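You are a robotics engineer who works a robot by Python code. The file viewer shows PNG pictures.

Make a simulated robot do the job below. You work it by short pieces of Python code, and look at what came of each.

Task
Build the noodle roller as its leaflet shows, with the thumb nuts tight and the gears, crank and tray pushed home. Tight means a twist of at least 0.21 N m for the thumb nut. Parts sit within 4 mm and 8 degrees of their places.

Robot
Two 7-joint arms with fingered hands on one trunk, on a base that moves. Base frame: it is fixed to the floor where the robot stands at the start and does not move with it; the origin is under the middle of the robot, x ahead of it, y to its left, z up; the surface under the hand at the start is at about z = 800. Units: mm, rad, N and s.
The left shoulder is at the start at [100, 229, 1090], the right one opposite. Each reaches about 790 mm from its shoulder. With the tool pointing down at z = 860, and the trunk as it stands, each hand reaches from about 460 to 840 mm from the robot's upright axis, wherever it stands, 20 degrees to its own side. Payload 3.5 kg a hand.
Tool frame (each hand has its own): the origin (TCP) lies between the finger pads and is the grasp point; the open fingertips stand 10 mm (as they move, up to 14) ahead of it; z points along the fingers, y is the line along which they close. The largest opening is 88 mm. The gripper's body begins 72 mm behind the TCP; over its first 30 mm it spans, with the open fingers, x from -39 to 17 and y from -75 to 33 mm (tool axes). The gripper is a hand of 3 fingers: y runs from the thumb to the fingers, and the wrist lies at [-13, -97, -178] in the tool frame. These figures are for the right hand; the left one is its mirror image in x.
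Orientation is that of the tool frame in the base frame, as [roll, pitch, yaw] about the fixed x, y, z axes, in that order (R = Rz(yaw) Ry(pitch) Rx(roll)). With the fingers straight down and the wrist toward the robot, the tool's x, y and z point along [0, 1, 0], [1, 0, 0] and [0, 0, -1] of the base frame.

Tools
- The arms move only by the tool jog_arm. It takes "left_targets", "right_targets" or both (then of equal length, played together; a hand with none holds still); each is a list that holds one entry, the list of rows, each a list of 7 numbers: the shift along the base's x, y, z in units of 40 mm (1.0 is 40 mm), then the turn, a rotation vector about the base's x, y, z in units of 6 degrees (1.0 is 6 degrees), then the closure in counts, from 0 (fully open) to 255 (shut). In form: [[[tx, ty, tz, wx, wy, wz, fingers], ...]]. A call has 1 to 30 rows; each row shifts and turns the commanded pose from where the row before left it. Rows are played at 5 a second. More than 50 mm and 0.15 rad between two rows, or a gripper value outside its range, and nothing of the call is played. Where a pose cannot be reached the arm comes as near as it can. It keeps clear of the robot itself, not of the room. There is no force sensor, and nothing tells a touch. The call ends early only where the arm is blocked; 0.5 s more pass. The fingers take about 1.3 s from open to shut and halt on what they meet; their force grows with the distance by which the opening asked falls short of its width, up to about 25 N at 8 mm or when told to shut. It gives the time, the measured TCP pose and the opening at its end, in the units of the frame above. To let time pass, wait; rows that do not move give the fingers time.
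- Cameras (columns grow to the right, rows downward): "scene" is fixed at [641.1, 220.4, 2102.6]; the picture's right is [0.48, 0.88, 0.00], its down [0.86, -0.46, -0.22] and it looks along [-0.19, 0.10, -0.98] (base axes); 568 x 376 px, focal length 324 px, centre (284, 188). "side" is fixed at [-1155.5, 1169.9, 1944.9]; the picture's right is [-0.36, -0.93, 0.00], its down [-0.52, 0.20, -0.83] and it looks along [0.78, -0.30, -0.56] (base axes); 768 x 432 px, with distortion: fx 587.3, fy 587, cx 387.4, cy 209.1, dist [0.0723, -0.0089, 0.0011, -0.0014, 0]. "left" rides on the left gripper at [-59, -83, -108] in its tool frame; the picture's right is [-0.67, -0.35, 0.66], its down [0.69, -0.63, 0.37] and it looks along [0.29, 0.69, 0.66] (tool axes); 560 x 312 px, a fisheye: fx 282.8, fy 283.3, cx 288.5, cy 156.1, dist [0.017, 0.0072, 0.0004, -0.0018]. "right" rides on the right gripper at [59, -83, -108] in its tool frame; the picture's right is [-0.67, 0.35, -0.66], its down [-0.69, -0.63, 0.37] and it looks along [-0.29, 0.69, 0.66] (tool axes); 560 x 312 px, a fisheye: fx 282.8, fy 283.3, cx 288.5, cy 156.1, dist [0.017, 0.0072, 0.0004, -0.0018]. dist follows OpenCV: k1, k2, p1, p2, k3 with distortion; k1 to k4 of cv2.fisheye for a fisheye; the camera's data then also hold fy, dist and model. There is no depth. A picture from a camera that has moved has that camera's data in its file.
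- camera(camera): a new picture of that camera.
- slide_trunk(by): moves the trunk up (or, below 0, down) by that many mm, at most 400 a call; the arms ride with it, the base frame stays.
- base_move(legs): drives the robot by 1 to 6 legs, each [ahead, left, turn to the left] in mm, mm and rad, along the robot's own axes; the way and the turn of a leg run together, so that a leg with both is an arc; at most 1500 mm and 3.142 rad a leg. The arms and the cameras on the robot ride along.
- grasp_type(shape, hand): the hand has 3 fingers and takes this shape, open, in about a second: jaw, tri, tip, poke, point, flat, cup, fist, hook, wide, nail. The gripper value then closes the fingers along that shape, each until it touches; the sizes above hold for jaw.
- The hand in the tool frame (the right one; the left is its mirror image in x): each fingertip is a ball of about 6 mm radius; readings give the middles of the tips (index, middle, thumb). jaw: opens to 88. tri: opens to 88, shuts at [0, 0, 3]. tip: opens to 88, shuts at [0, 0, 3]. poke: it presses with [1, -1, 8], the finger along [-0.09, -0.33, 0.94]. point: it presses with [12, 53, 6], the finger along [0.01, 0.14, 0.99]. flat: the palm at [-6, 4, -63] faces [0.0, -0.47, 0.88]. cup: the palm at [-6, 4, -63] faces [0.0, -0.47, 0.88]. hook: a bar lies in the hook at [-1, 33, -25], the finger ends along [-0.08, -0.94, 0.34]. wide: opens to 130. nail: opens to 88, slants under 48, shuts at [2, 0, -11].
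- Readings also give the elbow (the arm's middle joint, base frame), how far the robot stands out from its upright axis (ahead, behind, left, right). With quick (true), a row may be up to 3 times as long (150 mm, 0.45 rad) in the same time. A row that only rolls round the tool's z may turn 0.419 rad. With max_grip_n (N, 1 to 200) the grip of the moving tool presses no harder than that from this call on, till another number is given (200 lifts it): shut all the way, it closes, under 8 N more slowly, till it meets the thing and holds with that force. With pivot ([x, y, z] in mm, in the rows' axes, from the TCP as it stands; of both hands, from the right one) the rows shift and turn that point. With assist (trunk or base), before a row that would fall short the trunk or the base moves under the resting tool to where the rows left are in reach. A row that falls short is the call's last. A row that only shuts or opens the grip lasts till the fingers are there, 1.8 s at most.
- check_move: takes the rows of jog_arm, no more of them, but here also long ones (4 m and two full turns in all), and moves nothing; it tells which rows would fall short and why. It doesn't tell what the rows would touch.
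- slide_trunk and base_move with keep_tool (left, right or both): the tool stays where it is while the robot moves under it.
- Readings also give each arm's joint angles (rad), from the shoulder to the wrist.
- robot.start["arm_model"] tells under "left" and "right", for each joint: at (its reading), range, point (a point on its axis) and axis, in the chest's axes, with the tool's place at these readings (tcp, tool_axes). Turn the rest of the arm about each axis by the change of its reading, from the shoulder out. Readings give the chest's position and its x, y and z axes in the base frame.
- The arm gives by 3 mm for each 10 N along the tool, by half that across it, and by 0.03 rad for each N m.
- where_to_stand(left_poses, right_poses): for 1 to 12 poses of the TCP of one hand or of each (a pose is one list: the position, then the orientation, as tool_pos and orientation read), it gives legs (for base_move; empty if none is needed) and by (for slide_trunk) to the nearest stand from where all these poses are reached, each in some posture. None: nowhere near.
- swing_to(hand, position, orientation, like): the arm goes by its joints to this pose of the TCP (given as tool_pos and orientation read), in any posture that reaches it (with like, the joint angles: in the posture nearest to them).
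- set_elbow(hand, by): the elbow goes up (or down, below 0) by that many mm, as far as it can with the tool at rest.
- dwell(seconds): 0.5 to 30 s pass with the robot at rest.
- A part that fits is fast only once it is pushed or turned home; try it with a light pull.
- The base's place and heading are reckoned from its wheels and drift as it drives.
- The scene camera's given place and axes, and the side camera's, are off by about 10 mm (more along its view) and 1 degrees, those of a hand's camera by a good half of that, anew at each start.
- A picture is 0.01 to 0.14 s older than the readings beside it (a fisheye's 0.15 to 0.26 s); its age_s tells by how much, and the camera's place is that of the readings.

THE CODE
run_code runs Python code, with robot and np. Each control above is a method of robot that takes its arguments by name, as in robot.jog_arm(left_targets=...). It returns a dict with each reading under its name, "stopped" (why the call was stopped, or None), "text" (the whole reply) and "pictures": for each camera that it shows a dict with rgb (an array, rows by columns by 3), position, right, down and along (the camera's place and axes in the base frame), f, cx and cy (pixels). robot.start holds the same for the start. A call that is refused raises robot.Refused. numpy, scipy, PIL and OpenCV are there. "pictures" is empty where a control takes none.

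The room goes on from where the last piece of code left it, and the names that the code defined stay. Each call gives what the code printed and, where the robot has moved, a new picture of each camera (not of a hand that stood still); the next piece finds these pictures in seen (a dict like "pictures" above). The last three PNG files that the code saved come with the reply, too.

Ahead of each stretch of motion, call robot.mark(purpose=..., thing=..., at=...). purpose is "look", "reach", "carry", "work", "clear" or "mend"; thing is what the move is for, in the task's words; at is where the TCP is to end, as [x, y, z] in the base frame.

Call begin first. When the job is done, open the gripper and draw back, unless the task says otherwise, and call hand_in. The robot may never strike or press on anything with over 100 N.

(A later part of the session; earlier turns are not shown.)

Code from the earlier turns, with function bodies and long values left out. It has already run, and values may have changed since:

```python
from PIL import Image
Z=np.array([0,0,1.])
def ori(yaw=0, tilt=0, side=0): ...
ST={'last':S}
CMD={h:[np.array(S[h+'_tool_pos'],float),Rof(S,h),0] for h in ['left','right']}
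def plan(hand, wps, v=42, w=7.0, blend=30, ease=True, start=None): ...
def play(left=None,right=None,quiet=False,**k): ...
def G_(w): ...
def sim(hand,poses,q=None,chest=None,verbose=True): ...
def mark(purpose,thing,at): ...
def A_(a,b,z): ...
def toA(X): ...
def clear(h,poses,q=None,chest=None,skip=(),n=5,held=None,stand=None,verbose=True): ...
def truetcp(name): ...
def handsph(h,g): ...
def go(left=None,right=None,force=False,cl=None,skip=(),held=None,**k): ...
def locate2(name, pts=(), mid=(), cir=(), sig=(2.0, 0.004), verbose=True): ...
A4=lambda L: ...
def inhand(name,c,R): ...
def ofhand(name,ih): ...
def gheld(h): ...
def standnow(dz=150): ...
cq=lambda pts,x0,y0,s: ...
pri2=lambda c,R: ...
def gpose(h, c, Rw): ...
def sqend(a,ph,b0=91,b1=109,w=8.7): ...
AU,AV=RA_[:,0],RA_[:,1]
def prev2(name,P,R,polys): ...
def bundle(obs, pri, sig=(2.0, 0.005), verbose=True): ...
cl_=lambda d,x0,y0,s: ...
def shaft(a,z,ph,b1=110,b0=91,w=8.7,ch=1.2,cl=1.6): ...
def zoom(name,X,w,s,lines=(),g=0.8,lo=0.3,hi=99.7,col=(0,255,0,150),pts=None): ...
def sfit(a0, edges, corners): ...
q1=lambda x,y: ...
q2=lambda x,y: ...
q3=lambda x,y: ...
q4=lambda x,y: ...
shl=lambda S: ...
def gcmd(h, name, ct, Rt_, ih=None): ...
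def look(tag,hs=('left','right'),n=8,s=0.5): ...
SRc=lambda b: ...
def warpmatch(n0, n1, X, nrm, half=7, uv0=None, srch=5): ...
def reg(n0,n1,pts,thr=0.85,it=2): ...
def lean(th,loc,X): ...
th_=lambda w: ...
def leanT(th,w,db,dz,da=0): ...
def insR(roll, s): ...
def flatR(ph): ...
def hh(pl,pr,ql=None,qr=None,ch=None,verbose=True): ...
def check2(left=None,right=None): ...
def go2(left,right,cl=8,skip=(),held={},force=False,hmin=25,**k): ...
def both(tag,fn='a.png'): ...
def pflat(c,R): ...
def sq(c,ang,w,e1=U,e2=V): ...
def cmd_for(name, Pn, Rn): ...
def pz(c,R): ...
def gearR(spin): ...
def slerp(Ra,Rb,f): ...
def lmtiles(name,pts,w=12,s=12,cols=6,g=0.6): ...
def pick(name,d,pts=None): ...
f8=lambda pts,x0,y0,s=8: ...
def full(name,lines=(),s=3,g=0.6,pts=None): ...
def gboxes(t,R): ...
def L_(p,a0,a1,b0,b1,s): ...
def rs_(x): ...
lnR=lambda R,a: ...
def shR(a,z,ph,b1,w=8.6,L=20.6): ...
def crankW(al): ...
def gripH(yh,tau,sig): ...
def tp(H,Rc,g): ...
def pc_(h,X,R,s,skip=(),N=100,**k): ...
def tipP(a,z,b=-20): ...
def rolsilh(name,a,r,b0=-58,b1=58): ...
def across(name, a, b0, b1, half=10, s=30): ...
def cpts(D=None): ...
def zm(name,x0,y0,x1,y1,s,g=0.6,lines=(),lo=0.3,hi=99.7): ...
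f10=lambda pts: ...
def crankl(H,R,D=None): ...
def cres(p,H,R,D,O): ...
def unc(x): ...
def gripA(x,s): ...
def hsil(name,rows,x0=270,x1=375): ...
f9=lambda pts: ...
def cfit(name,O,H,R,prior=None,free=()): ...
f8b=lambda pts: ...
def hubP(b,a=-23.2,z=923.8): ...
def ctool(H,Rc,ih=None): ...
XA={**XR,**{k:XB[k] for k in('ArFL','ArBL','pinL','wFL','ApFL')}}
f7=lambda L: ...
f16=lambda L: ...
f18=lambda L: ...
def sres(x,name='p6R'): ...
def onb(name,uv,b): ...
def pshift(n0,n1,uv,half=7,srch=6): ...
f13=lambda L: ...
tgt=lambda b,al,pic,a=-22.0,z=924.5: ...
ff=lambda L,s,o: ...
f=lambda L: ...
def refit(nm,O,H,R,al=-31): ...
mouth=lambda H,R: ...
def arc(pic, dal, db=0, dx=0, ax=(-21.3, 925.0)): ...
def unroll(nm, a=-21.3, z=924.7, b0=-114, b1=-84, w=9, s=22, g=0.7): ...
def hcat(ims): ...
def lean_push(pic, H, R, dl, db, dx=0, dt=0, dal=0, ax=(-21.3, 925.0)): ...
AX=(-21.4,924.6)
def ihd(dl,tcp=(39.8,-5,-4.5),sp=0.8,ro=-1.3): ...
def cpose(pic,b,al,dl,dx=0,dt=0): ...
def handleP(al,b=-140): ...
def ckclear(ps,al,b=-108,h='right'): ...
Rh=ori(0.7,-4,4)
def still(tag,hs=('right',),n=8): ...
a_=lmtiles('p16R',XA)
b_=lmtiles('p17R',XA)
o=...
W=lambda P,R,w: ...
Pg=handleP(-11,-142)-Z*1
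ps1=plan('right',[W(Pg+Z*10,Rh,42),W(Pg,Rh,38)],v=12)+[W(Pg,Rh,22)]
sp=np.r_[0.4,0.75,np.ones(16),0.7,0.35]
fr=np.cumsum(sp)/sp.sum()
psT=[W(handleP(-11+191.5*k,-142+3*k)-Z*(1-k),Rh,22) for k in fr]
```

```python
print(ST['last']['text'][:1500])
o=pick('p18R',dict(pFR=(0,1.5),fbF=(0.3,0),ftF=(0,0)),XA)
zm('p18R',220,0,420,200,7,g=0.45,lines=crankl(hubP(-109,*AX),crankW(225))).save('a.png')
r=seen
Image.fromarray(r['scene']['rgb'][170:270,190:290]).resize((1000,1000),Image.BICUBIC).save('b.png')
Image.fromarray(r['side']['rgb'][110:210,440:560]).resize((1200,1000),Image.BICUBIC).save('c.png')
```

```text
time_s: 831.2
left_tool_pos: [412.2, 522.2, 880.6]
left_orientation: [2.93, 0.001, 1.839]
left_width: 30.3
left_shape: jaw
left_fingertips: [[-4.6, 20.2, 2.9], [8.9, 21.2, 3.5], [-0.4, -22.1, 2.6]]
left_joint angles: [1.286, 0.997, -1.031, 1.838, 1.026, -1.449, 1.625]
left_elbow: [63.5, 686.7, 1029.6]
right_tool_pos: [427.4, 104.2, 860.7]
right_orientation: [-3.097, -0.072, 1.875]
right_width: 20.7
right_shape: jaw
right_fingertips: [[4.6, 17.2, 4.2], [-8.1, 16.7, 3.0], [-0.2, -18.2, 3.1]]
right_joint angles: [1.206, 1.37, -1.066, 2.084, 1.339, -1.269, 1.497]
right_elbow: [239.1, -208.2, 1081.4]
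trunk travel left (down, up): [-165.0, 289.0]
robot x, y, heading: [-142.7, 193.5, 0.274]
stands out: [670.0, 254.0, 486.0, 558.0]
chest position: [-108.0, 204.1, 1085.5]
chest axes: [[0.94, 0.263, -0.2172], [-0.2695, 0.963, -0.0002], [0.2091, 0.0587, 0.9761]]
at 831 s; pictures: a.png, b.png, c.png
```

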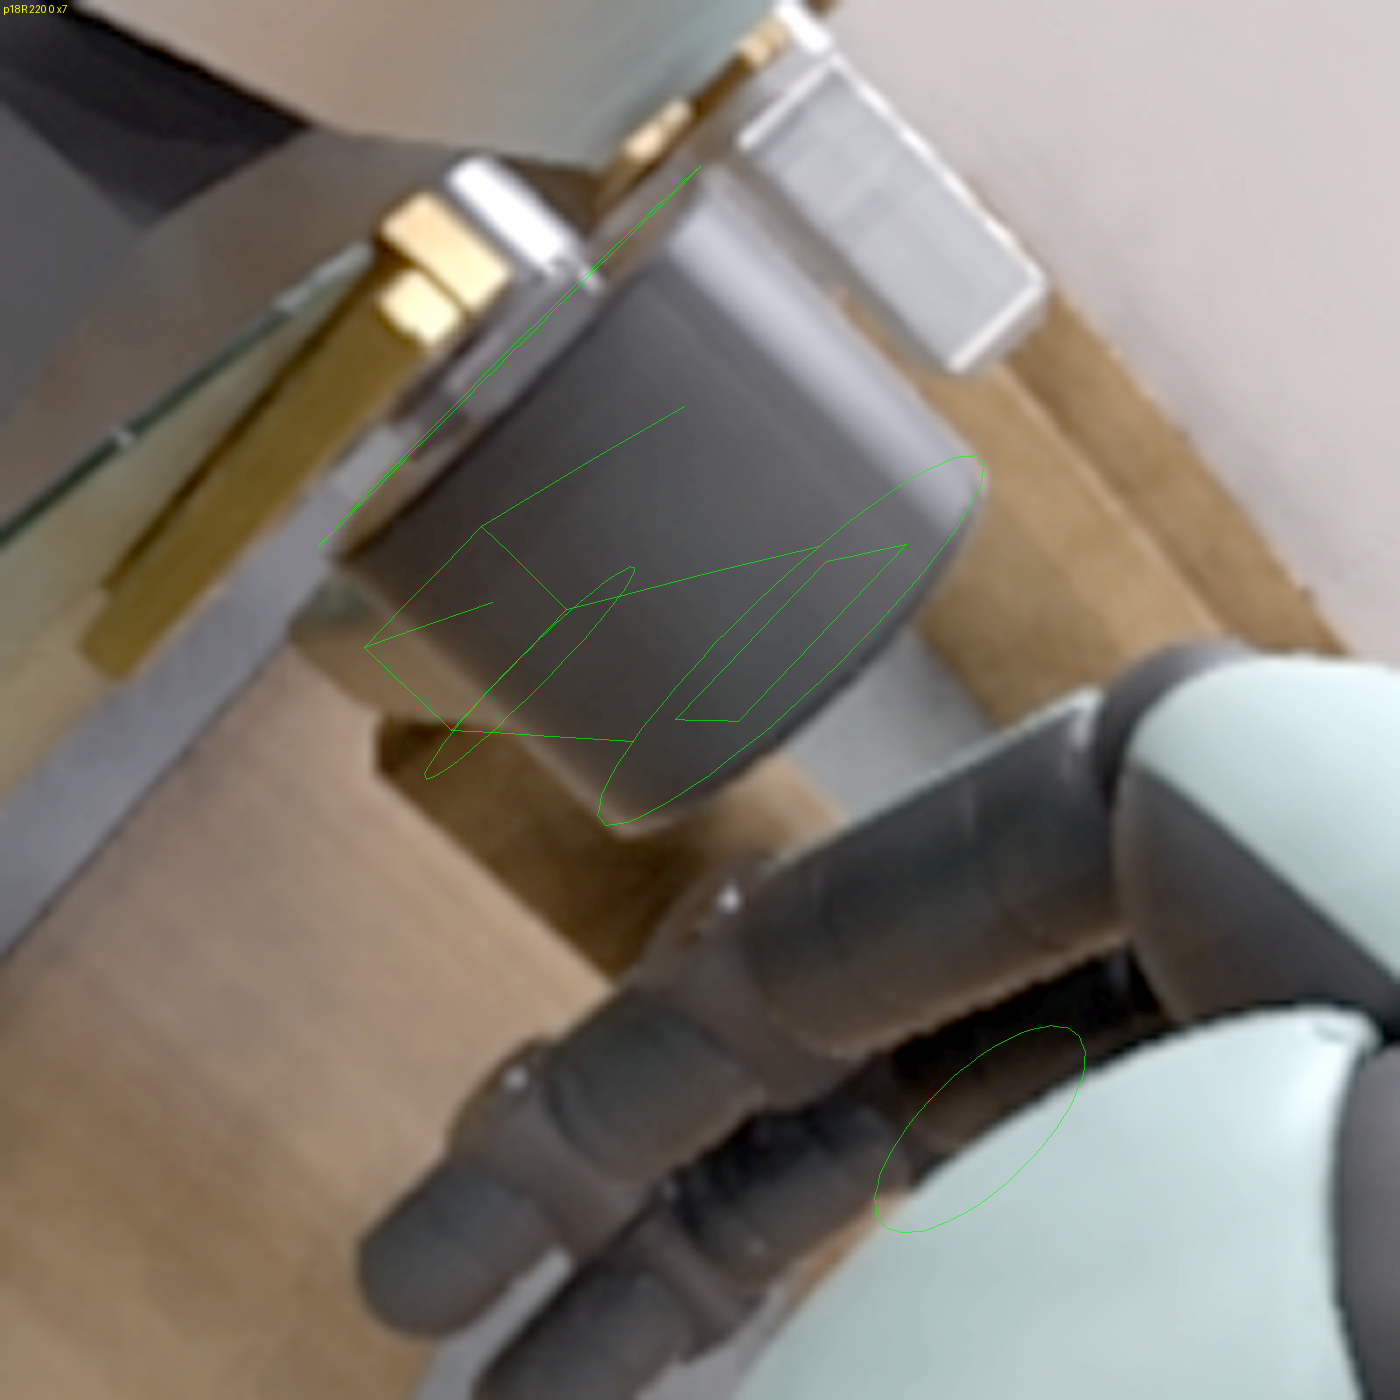

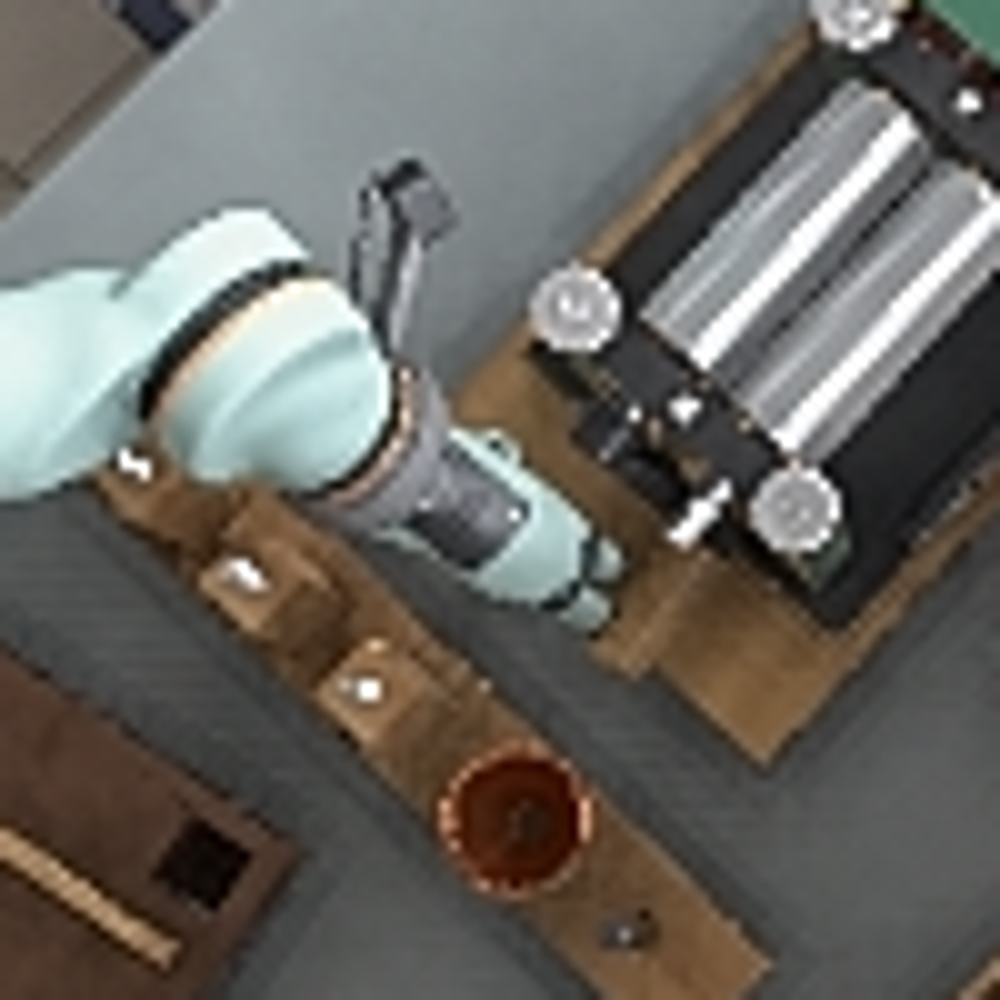

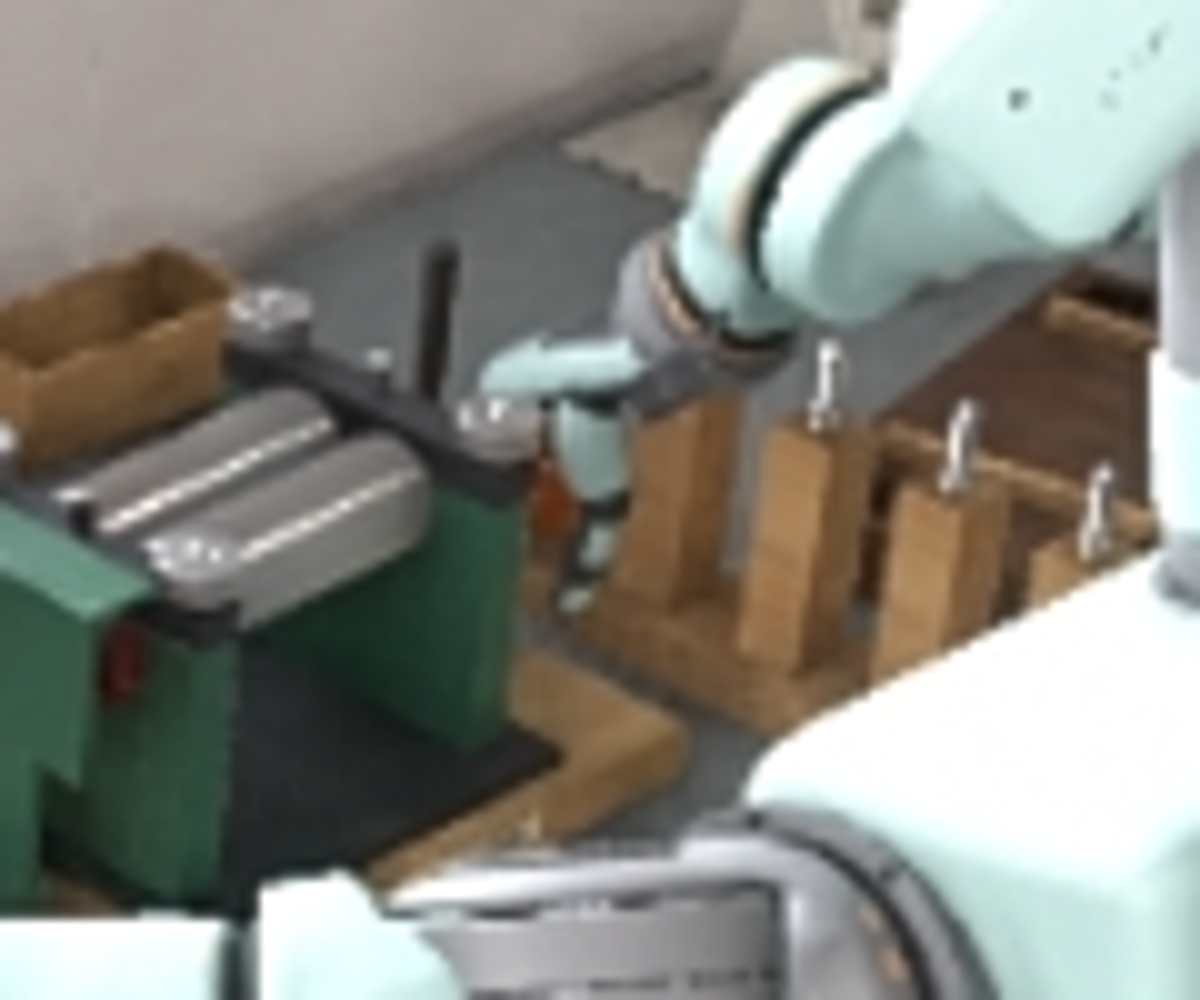

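```python
P0c=CMD['right'][0]
ps=plan('right',[W(handleP(180,-140)-AU*7+Z*8,Rh,22),W(handleP(180,-141)-AU*7+Z*32,Rh,26),W(A_(-14,-142,912),Rh,50)],v=14,blend=10)
print(ckclear(ps,220).T);print(ckclear(ps,185).T)
mark('mend','crank',ps[-1][0]);go(right=ps,cl=5);look('p19',('right',),s=1.0)
full('p19R',crankl(hubP(-109,*AX),crankW(180)),pts=XA).save('a.png')
```

```text
[[18 21 24 25 24 25]
 [17 18 19 20 21 23]
 [-4  5 11 10 13 16]]
[[18 21 24 25 24 25]
 [18 19 20 23 29 28]
 [-6 -6  6 20 35 42]]
right ok rows 6 min margin 0.44 j4 row 2 err 0.1 camgap 100 max dq 0.04 elbow zmin 1079 end elb [ 204. -253. 1102.] q [ 1.32  1.38 -1.04  2.02  1.54 -1.35  1.44]
  clear: [('wood', (16, 'fing', 0)), ('postpins', (28, 'palm', 0)), ('nutFR', (28, 'cam', 0)), ('posts', (32, 'palm', 0))]
t 832.8 stopped None base [-142.7, 193.5, 0.274] chest [-104.6, 205.3, 1086.1]
right T [446.8 -42.6 913.1] err [-4.1 -3.4  2.2] rot err [0.12 0.14 0.27] w 48.2 elb [ 159. -275. 1110.] q [ 1.32  1.41 -1.03  2.06  1.55 -1.36  1.45]
right settled [478.7 -17.1 912.4] err [-4.2 -3.7  1.5] [0.04 0.16 0.15]
at 834 s; pictures: scene, right, side, a.png
```

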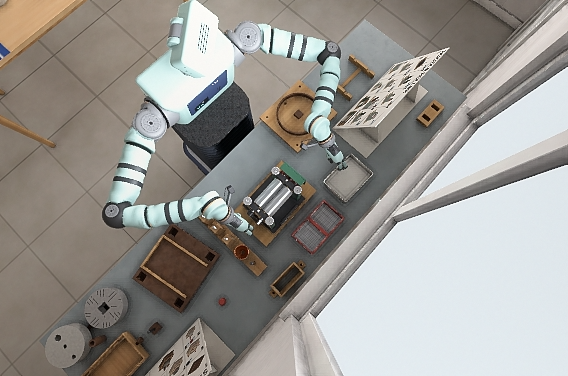

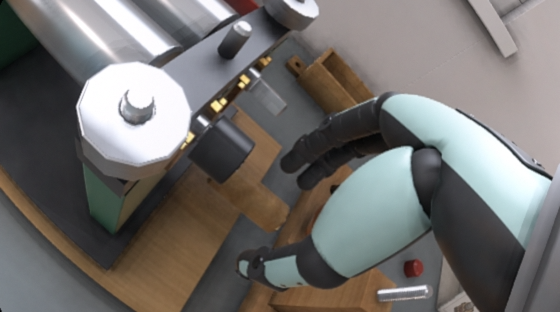

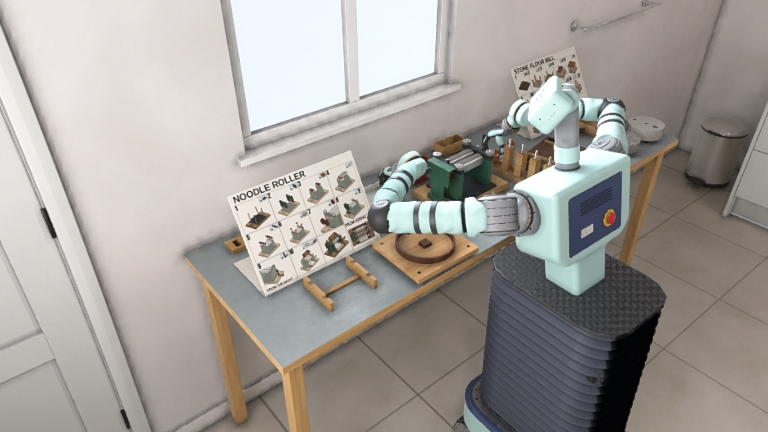

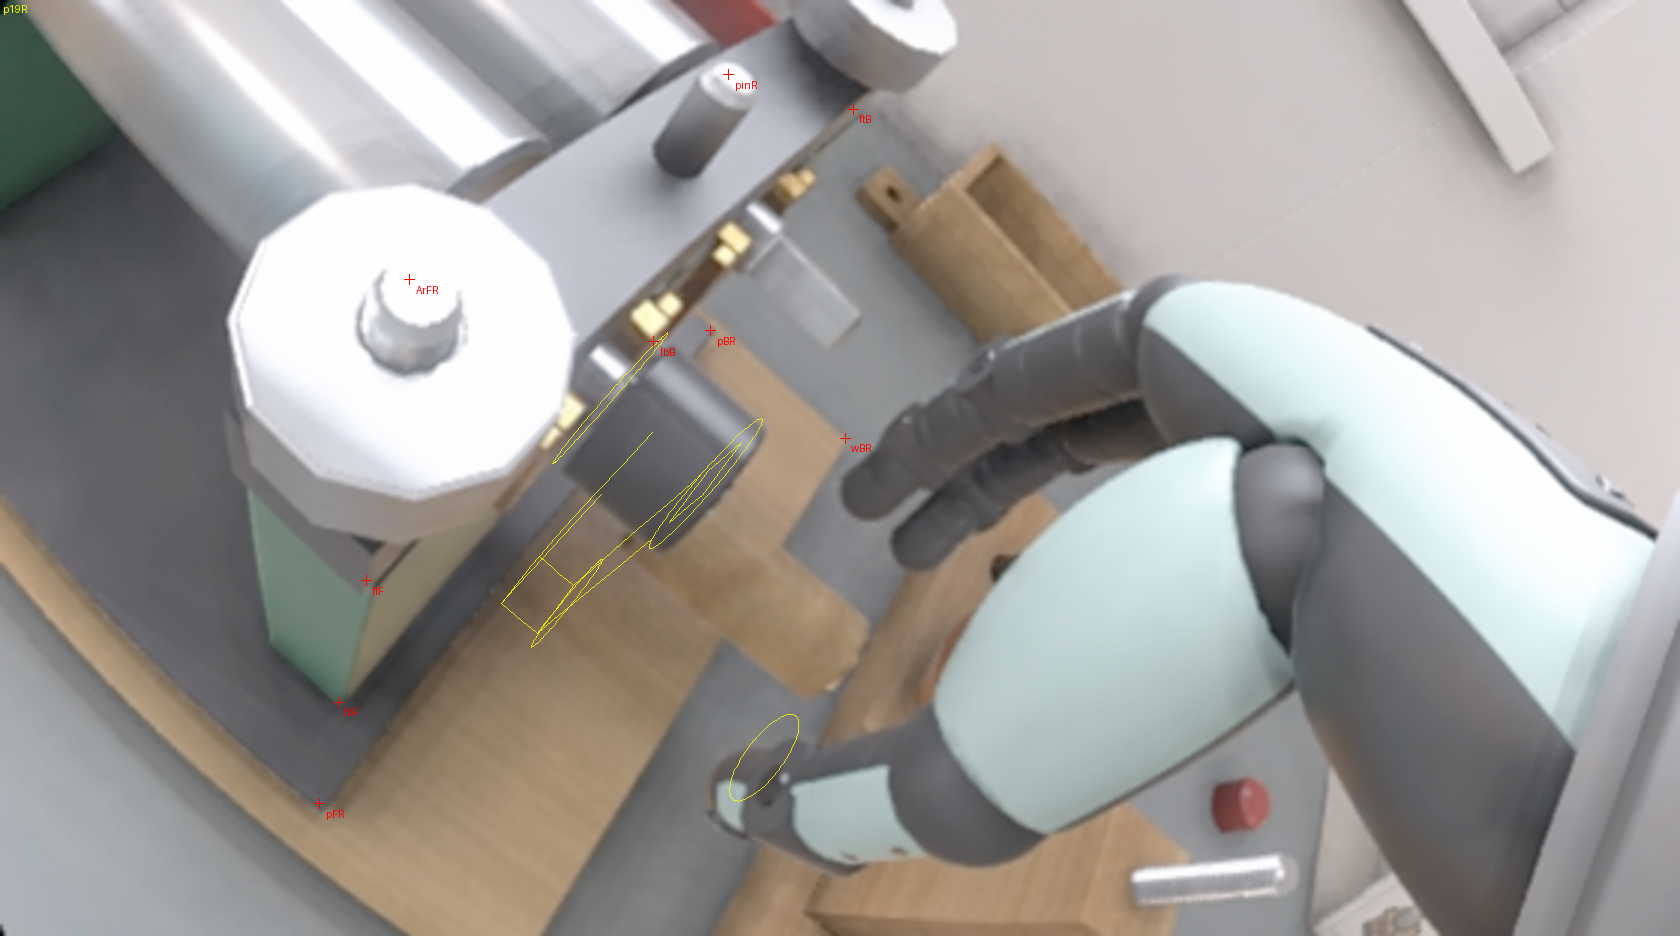

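```python
lmtiles('p19R',XA).save('a.png')
o=pick('p19R',dict(ArFR=(2.5,4),pinR=(0,1.5),pFR=(0,1.5),fbF=(0.8,1.0),wBR=(0,1.5)),XA)
locate2('p19R',pts=[(XA[k],o[k],1) for k in o],sig=(2.0,0.005))
zm('p19R',175,95,305,245,10,lines=crankl(hubP(-109,*AX),crankW(205))).save('b.png')
```

```text
locate p19R [-0.1  1.   0.4] [0.   0.16 0.07] [-0.5 -0.4  0.7  1.   0.6 -0.2 -0.3  0.4 -0.2 -0.5]
at 834 s; pictures: a.png, b.png
```

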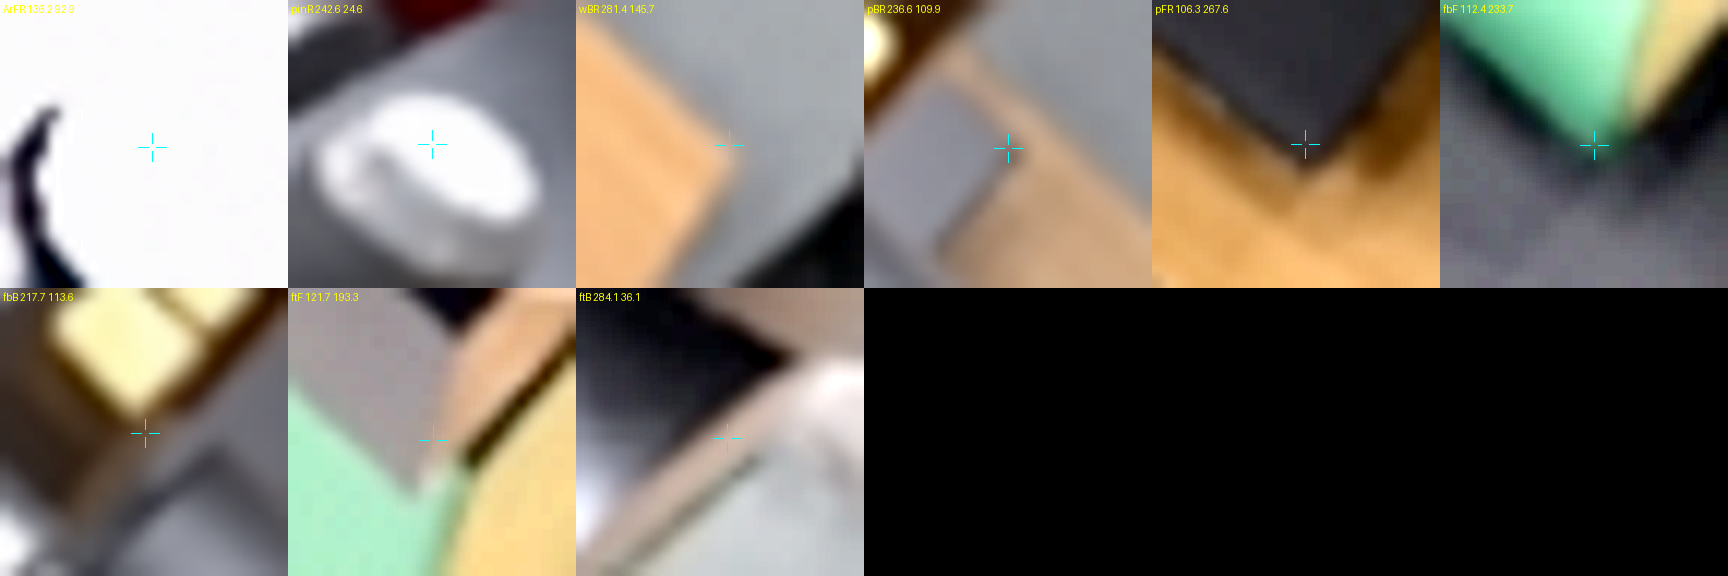

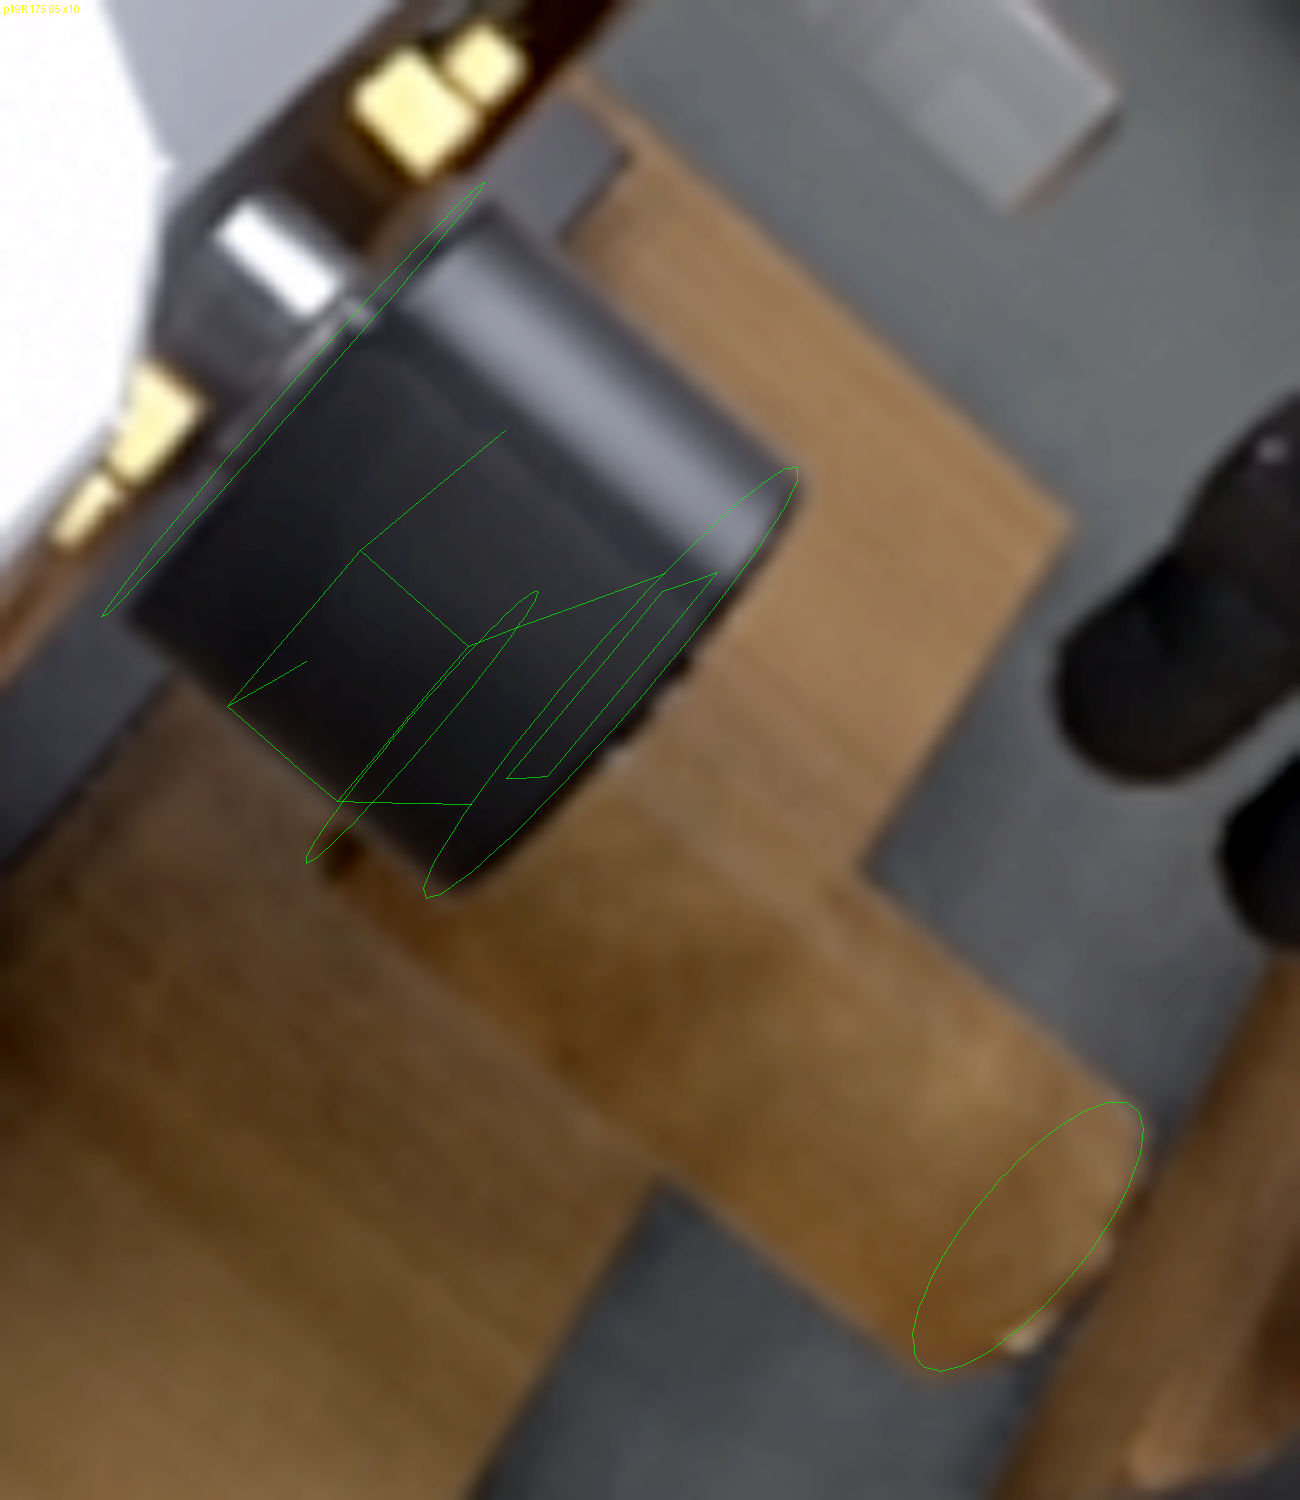

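```python
W=lambda P,R,w:(*cmd_for('p19R',P,R),G_(w))
ps=plan('right',[W(handleP(203,-141)+Z*28,Rh,48),W(handleP(203,-141)+Z*2,Rh,42),W(handleP(192,-141),Rh,31),W(handleP(179.5,-141),Rh,27)],v=11,blend=9)
print(ckclear(ps,205).T)
go(right=ps,cl=5);look('p20',('right',))
full('p20R',crankl(hubP(-110,*AX),crankW(180)),pts=XA).save('a.png')
```

```text
[[23 21 20 19 15 14 14 17 18]
 [27 24 23 22 21 18 18 18 18]
 [23 19 18 15  9  8 -3 -8 -8]]
right ok rows 9 min margin 0.47 j4 row 8 err 0.1 camgap 100 max dq 0.04 elbow zmin 1072 end elb [ 207. -254. 1075.] q [ 1.21  1.34 -1.07  2.04  1.35 -1.28  1.47]
  clear: [('wood', (9, 'fing', 8)), ('rod-54-74', (9, 'cam', 5)), ('nutFR', (9, 'cam', 6)), ('capR', (23, 'cam', 6))]
t 836.0 stopped None base [-142.6, 193.5, 0.274] chest [-104.3, 205.4, 1086.1]
right T [443.7 -39.2 854.7] err [-1.5 -1.8  1.3] rot err [0.06 0.4  0.06] w 26.6 elb [ 161. -274. 1077.] q [ 1.21  1.35 -1.06  2.06  1.37 -1.29  1.48]
right settled [475.1 -14.1 856.8] err [-1.9 -2.4  3.5] [0.06 0.35 0.14]
at 836 s; pictures: scene, right, side, a.png
```

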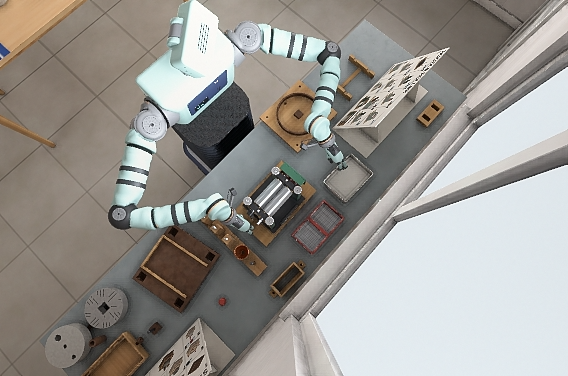

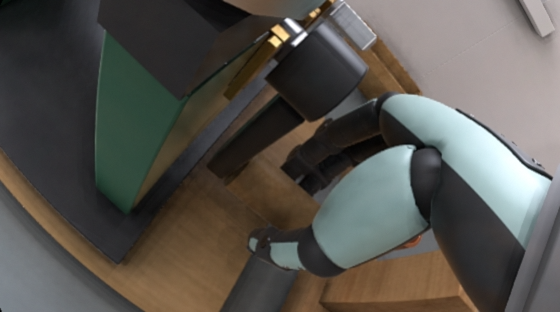

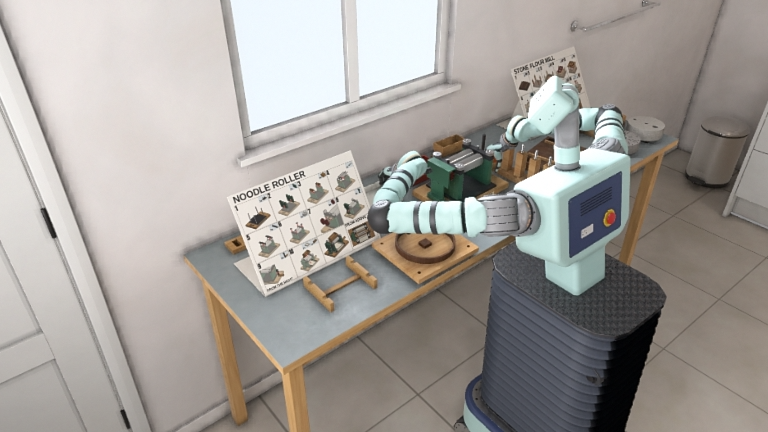

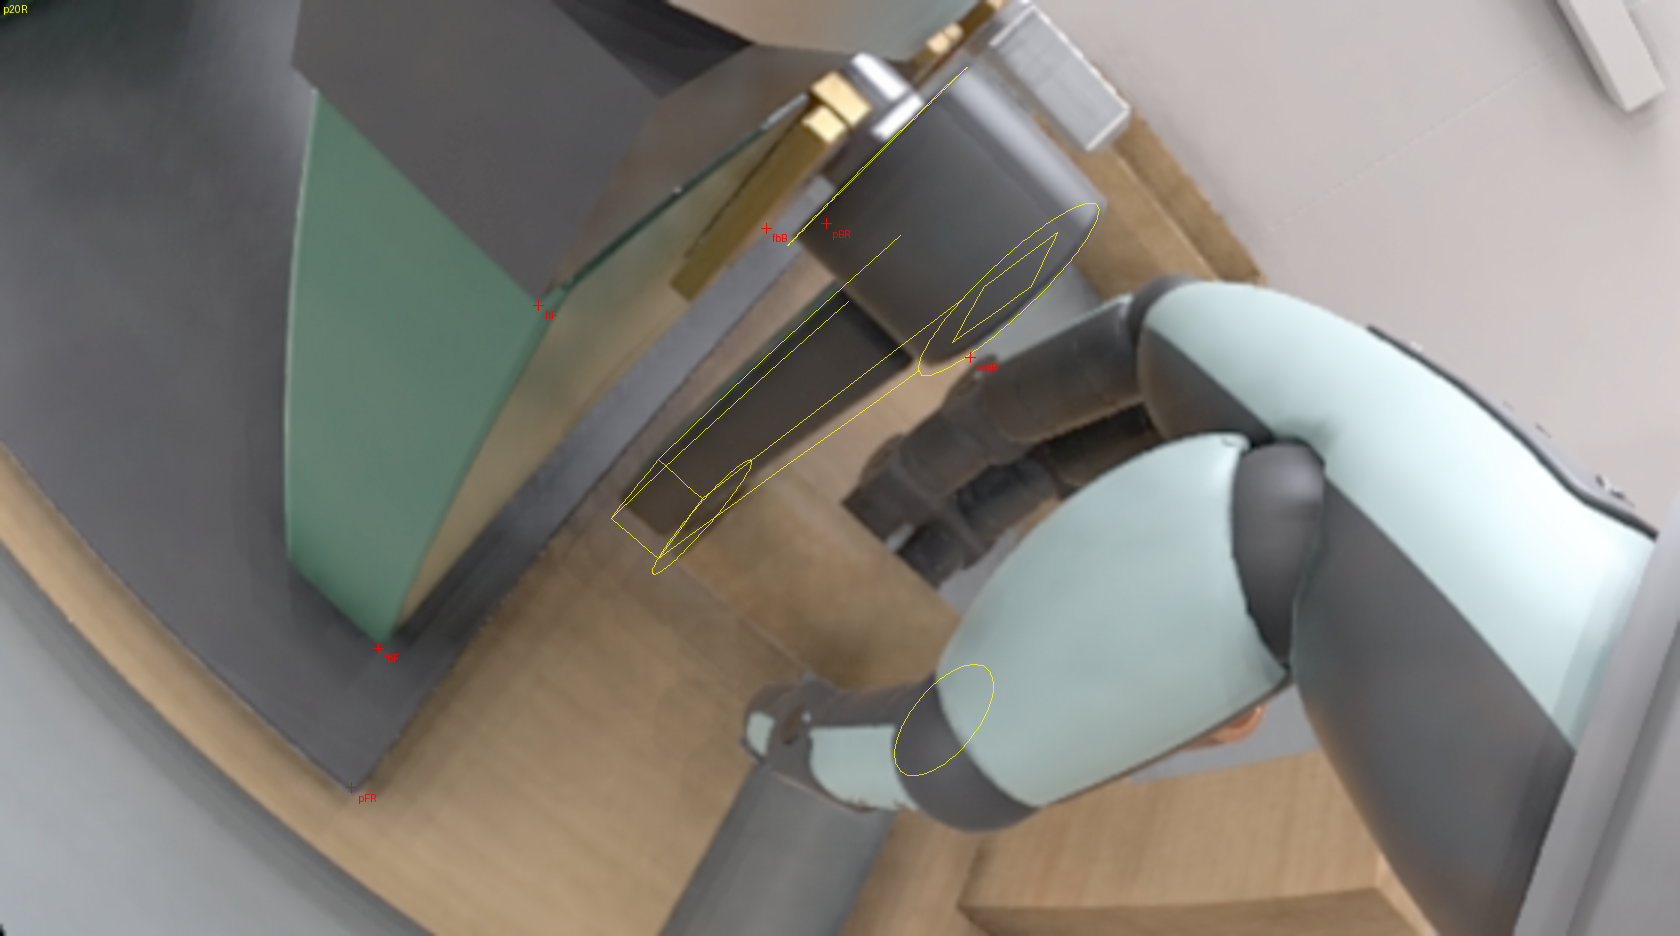

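```python
RP2={k:(XA[k],Z) for k in('pFR',)};RP2.update(fbF=(XA['fbF'],AU),ftF=(A_(-65,-84,931.5),AU),ftFi=(A_(-65,-65,931.5),AU),fbFi=(A_(-65,-64.5,832),AU),bk=(A_(-36,-86,929),AU))
o=pick('p20R',dict(pFR=(1.3,1.3),fbF=(1.5,0)),XA);o['ftF']=np.array([547,312])/3-.33
locate2('p20R',pts=[(XA[k],o[k],1 if k!='ftF' else 0.5) for k in o],sig=(2.0,0.005))
zm('p20R',195,0,395,240,6,g=0.45,lines=crankl(hubP(-109.5,*AX),crankW(181.5))).save('a.png')
print(toA(truetcp('p20R')[0]).round(1))
W=lambda P,R,w:(*cmd_for('p20R',P,R),G_(w))
def tipT(X,R,tip=(5,6,3)): return X-R@np.array(tip,float)
for sd,tl,yw in((30,0,0),(25,0,0),(30,10,0),(20,0,30),(20,20,30),(10,20,60)):
    Rp=ori(yw,tl,sd);Pp=tipT(A_(AX[0],-108.5-6,AX[1]-10.5),Rp)
    ps=plan('right',[W(handleP(180,-141)+Z*40,Rh,36),W(Pp-AV*14,Rp,0),W(Pp+AV*4,Rp,0)],v=15,blend=15)
    print(sd,tl,yw,end=' ');sim('right',ps);clear('right',ps,n=4)
    nm,X,r_=handsph('right',G_(0));Y=toA(X@Rp.T+Pp);i=np.argsort(-(Y[:,1]+r_))[:7];print([(nm[j],Y[j].round(0).tolist(),round(r_[j])) for j in i if nm[j]!='cam'][:4])
```

```text
locate p20R [ 0.4  0.7 -0.4] [ 0.05 -0.21  0.  ] [ 0.1 -0.5 -0.2  0.7  0.1 -0.1]
[ -19.9 -139.8  856.1]
30 0 0 right ok rows 9 min margin 0.41 j4 row 8 err 0.1 camgap 100 max dq 0.15 elbow zmin 1078 end elb [ 159. -279. 1094.] q [ 1.06  1.51 -0.9   2.1   1.45 -0.79  1.39]
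  clear: [('wood', (17, 'fing', 0)), ('frameR', (18, 'fing', 8)), ('postpins', (22, 'palm', 6)), ('capR', (24, 'fing', 8))]
[('fing', [-21.0, -115.0, 914.0], 6), ('fing', [-15.0, -120.0, 923.0], 7), ('thumb', [-33.0, -119.0, 912.0], 6), ('fing', [-8.0, -125.0, 931.0], 8)]
25 0 0 right ok rows 8 min margin 0.39 j4 row 7 err 0.1 camgap 100 max dq 0.15 elbow zmin 1078 end elb [ 167. -275. 1095.] q [ 1.11  1.49 -0.92  2.12  1.42 -0.91  1.45]
  clear: [('wood', (17, 'fing', 0)), ('frameR', (18, 'fing', 7)), ('capR', (23, 'fing', 7)), ('nutFR', (24, 'cam', 0))]
[('fing', [-21.0, -115.0, 914.0], 6), ('fing', [-15.0, -119.0, 923.0], 7), ('thumb', [-33.0, -119.0, 912.0], 6), ('fing', [-8.0, -123.0, 932.0], 8)]
30 10 0 right ok rows 10 min margin 0.30 j4 row 9 err 0.1 camgap 100 max dq 0.14 elbow zmin 1078 end elb [ 147. -284. 1085.] q [ 0.94  1.52 -0.84  2.22  1.   -0.76  1.74]
  clear: [('postpins', (16, 'palm', 7)), ('wood', (17, 'fing', 0)), ('frameR', (18, 'fing', 9)), ('nutFR', (24, 'cam', 0))]
[('fing', [-21.0, -115.0, 914.0], 6), ('thumb', [-33.0, -118.0, 910.0], 6), ('fing', [-17.0, -120.0, 924.0], 7), ('thumb', [-40.0, -123.0, 920.0], 8)]
20 0 30 right ok rows 10 min margin 0.45 j4 row 2 err 0.1 camgap 100 max dq 0.23 elbow zmin 1078 end elb [ 187. -266. 1083.] q [ 1.14  1.41 -0.88  1.87  2.03 -0.98  0.48]
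  clear: [('capR', (15, 'fing', 9)), ('frameR', (16, 'fing', 9)), ('wood', (17, 'fing', 0)), ('pinR', (21, 'fing', 9))]
[('fing', [1.0, -114.0, 942.0], 9), ('fing', [-7.0, -114.0, 933.0], 8), ('fing', [-14.0, -114.0, 923.0], 7), ('fing', [-21.0, -115.0, 914.0], 6)]
20 20 30 right ok rows 11 min margin 0.41 j4 row 5 err 0.1 camgap 100 max dq 0.29 elbow zmin 1078 end elb [ 144. -285. 1092.] q [ 0.97  1.55 -0.91  2.06  1.57 -0.37  0.54]
  clear: [('postpins', (6, 'palm', 8)), ('wood', (17, 'fing', 0)), ('frameR', (18, 'fing', 10)), ('capR', (21, 'fing', 10))]
[('fing', [-21.0, -115.0, 914.0], 6), ('fing', [-17.0, -117.0, 925.0], 7), ('fing', [-13.0, -119.0, 936.0], 8), ('fing', [-8.0, -121.0, 947.0], 9)]
10 20 60 right ok rows 14 min margin 0.42 j5 row 11 err 0.1 camgap 100 max dq 0.28 elbow zmin 1044 end elb [ 173. -270. 1044.] q [ 0.91  1.35 -0.68  1.76  2.42 -0.92 -0.46]
  clear: [('postpins', (10, 'palm', 11)), ('capR', (12, 'fing', 13)), ('frameR', (14, 'fing', 13)), ('wood', (17, 'fing', 0))]
[('fing', [-12.0, -110.0, 949.0], 9), ('fing', [-15.0, -112.0, 937.0], 8), ('fing', [-11.0, -115.0, 966.0], 9), ('fing', [-18.0, -113.0, 926.0], 7)]
at 836 s; pictures: a.png
```

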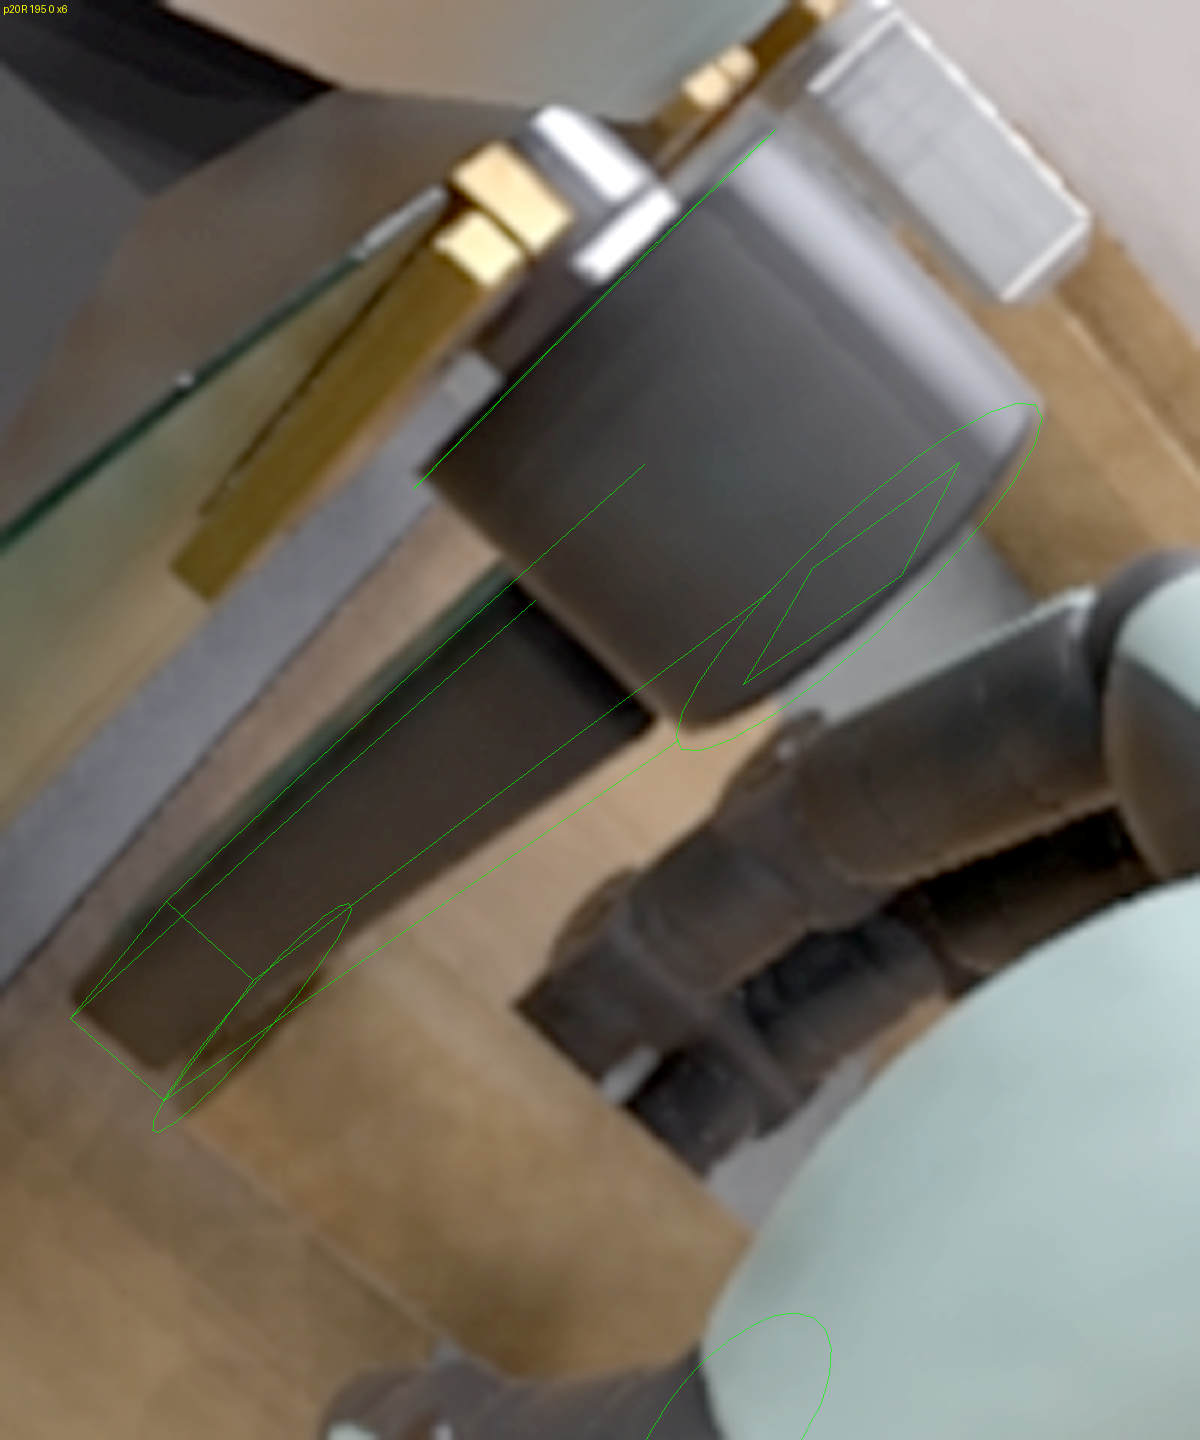

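```python
Rp=ori(0.7,0,25);pushP=lambda b:tipT(A_(AX[0],b-6,AX[1]-10.5),Rp)
Pt,Rt=truetcp('p20R')
ps=[W(Pt-AU*1.5,Rh,27)]+plan('right',[W(Pt-AU*1.5+Z*14,Rh,36),W(Pt+Z*34,slerp(Rh,Rp,0.4),22),W(pushP(-121),Rp,0),W(pushP(-112),Rp,0)],v=12,w=6,blend=10)
print(ckclear(ps,181).T)
mark('reach','crank',ps[-1][0]);go(right=ps,cl=5)
mark('work','crank',W(pushP(-103.5),Rp,0)[0])
play(right=[W(pushP(b),Rp,0) for b in(-109.5,-107.5,-105.5,-103.5)]);look('p21',('right',))
print(ST['last']['right_fingertips'])
full('p21R',crankl(hubP(-107.5,*AX),crankW(181)),pts=XA).save('a.png')
```

```text
[[17 19 24 26 23 14  6  0]
 [21 23 24 22 18 13  8  2]
 [ 1  2  8 12 18 26 32 32]]
right ok rows 8 min margin 0.41 j4 row 7 err 0.1 camgap 100 max dq 0.12 elbow zmin 1074 end elb [ 163. -277. 1098.] q [ 1.1   1.51 -0.92  2.1   1.46 -0.88  1.39]
  clear: [('wood', (10, 'fing', 0)), ('nutFR', (21, 'cam', 0)), ('postpins', (25, 'wrist', 0)), ('frameR', (26, 'fing', 7))]
t 838.5 stopped None base [-142.6, 193.5, 0.274] chest [-104.6, 205.2, 1086.1]
right T [435.3 -24.2 913.2] err [-2.8 -2.9  1.2] rot err [-0.3   0.19  0.27] w 0.9 elb [ 113. -294. 1102.] q [ 1.1   1.53 -0.91  2.12  1.47 -0.88  1.38]
t 839.8 stopped None base [-142.6, 193.4, 0.274] chest [-104.4, 201.9, 1085.0]
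right T [434.5 -18.9 913.3] err [-3.8 -6.1  1.3] rot err [-0.3   0.19  0.16] w 0.0 elb [ 119. -293. 1101.] q [ 1.11  1.52 -0.91  2.13  1.46 -0.9   1.42]
right settled [467.3   6.4 913.9] err [-2.1 -6.3  1.9] [-0.17  0.23  0.21]
[[6.1, -1.2, 2.1], [-7.1, 0.4, 2.2], [-0.9, -2.6, 0.6]]
at 840 s; pictures: scene, right, side, a.png
```

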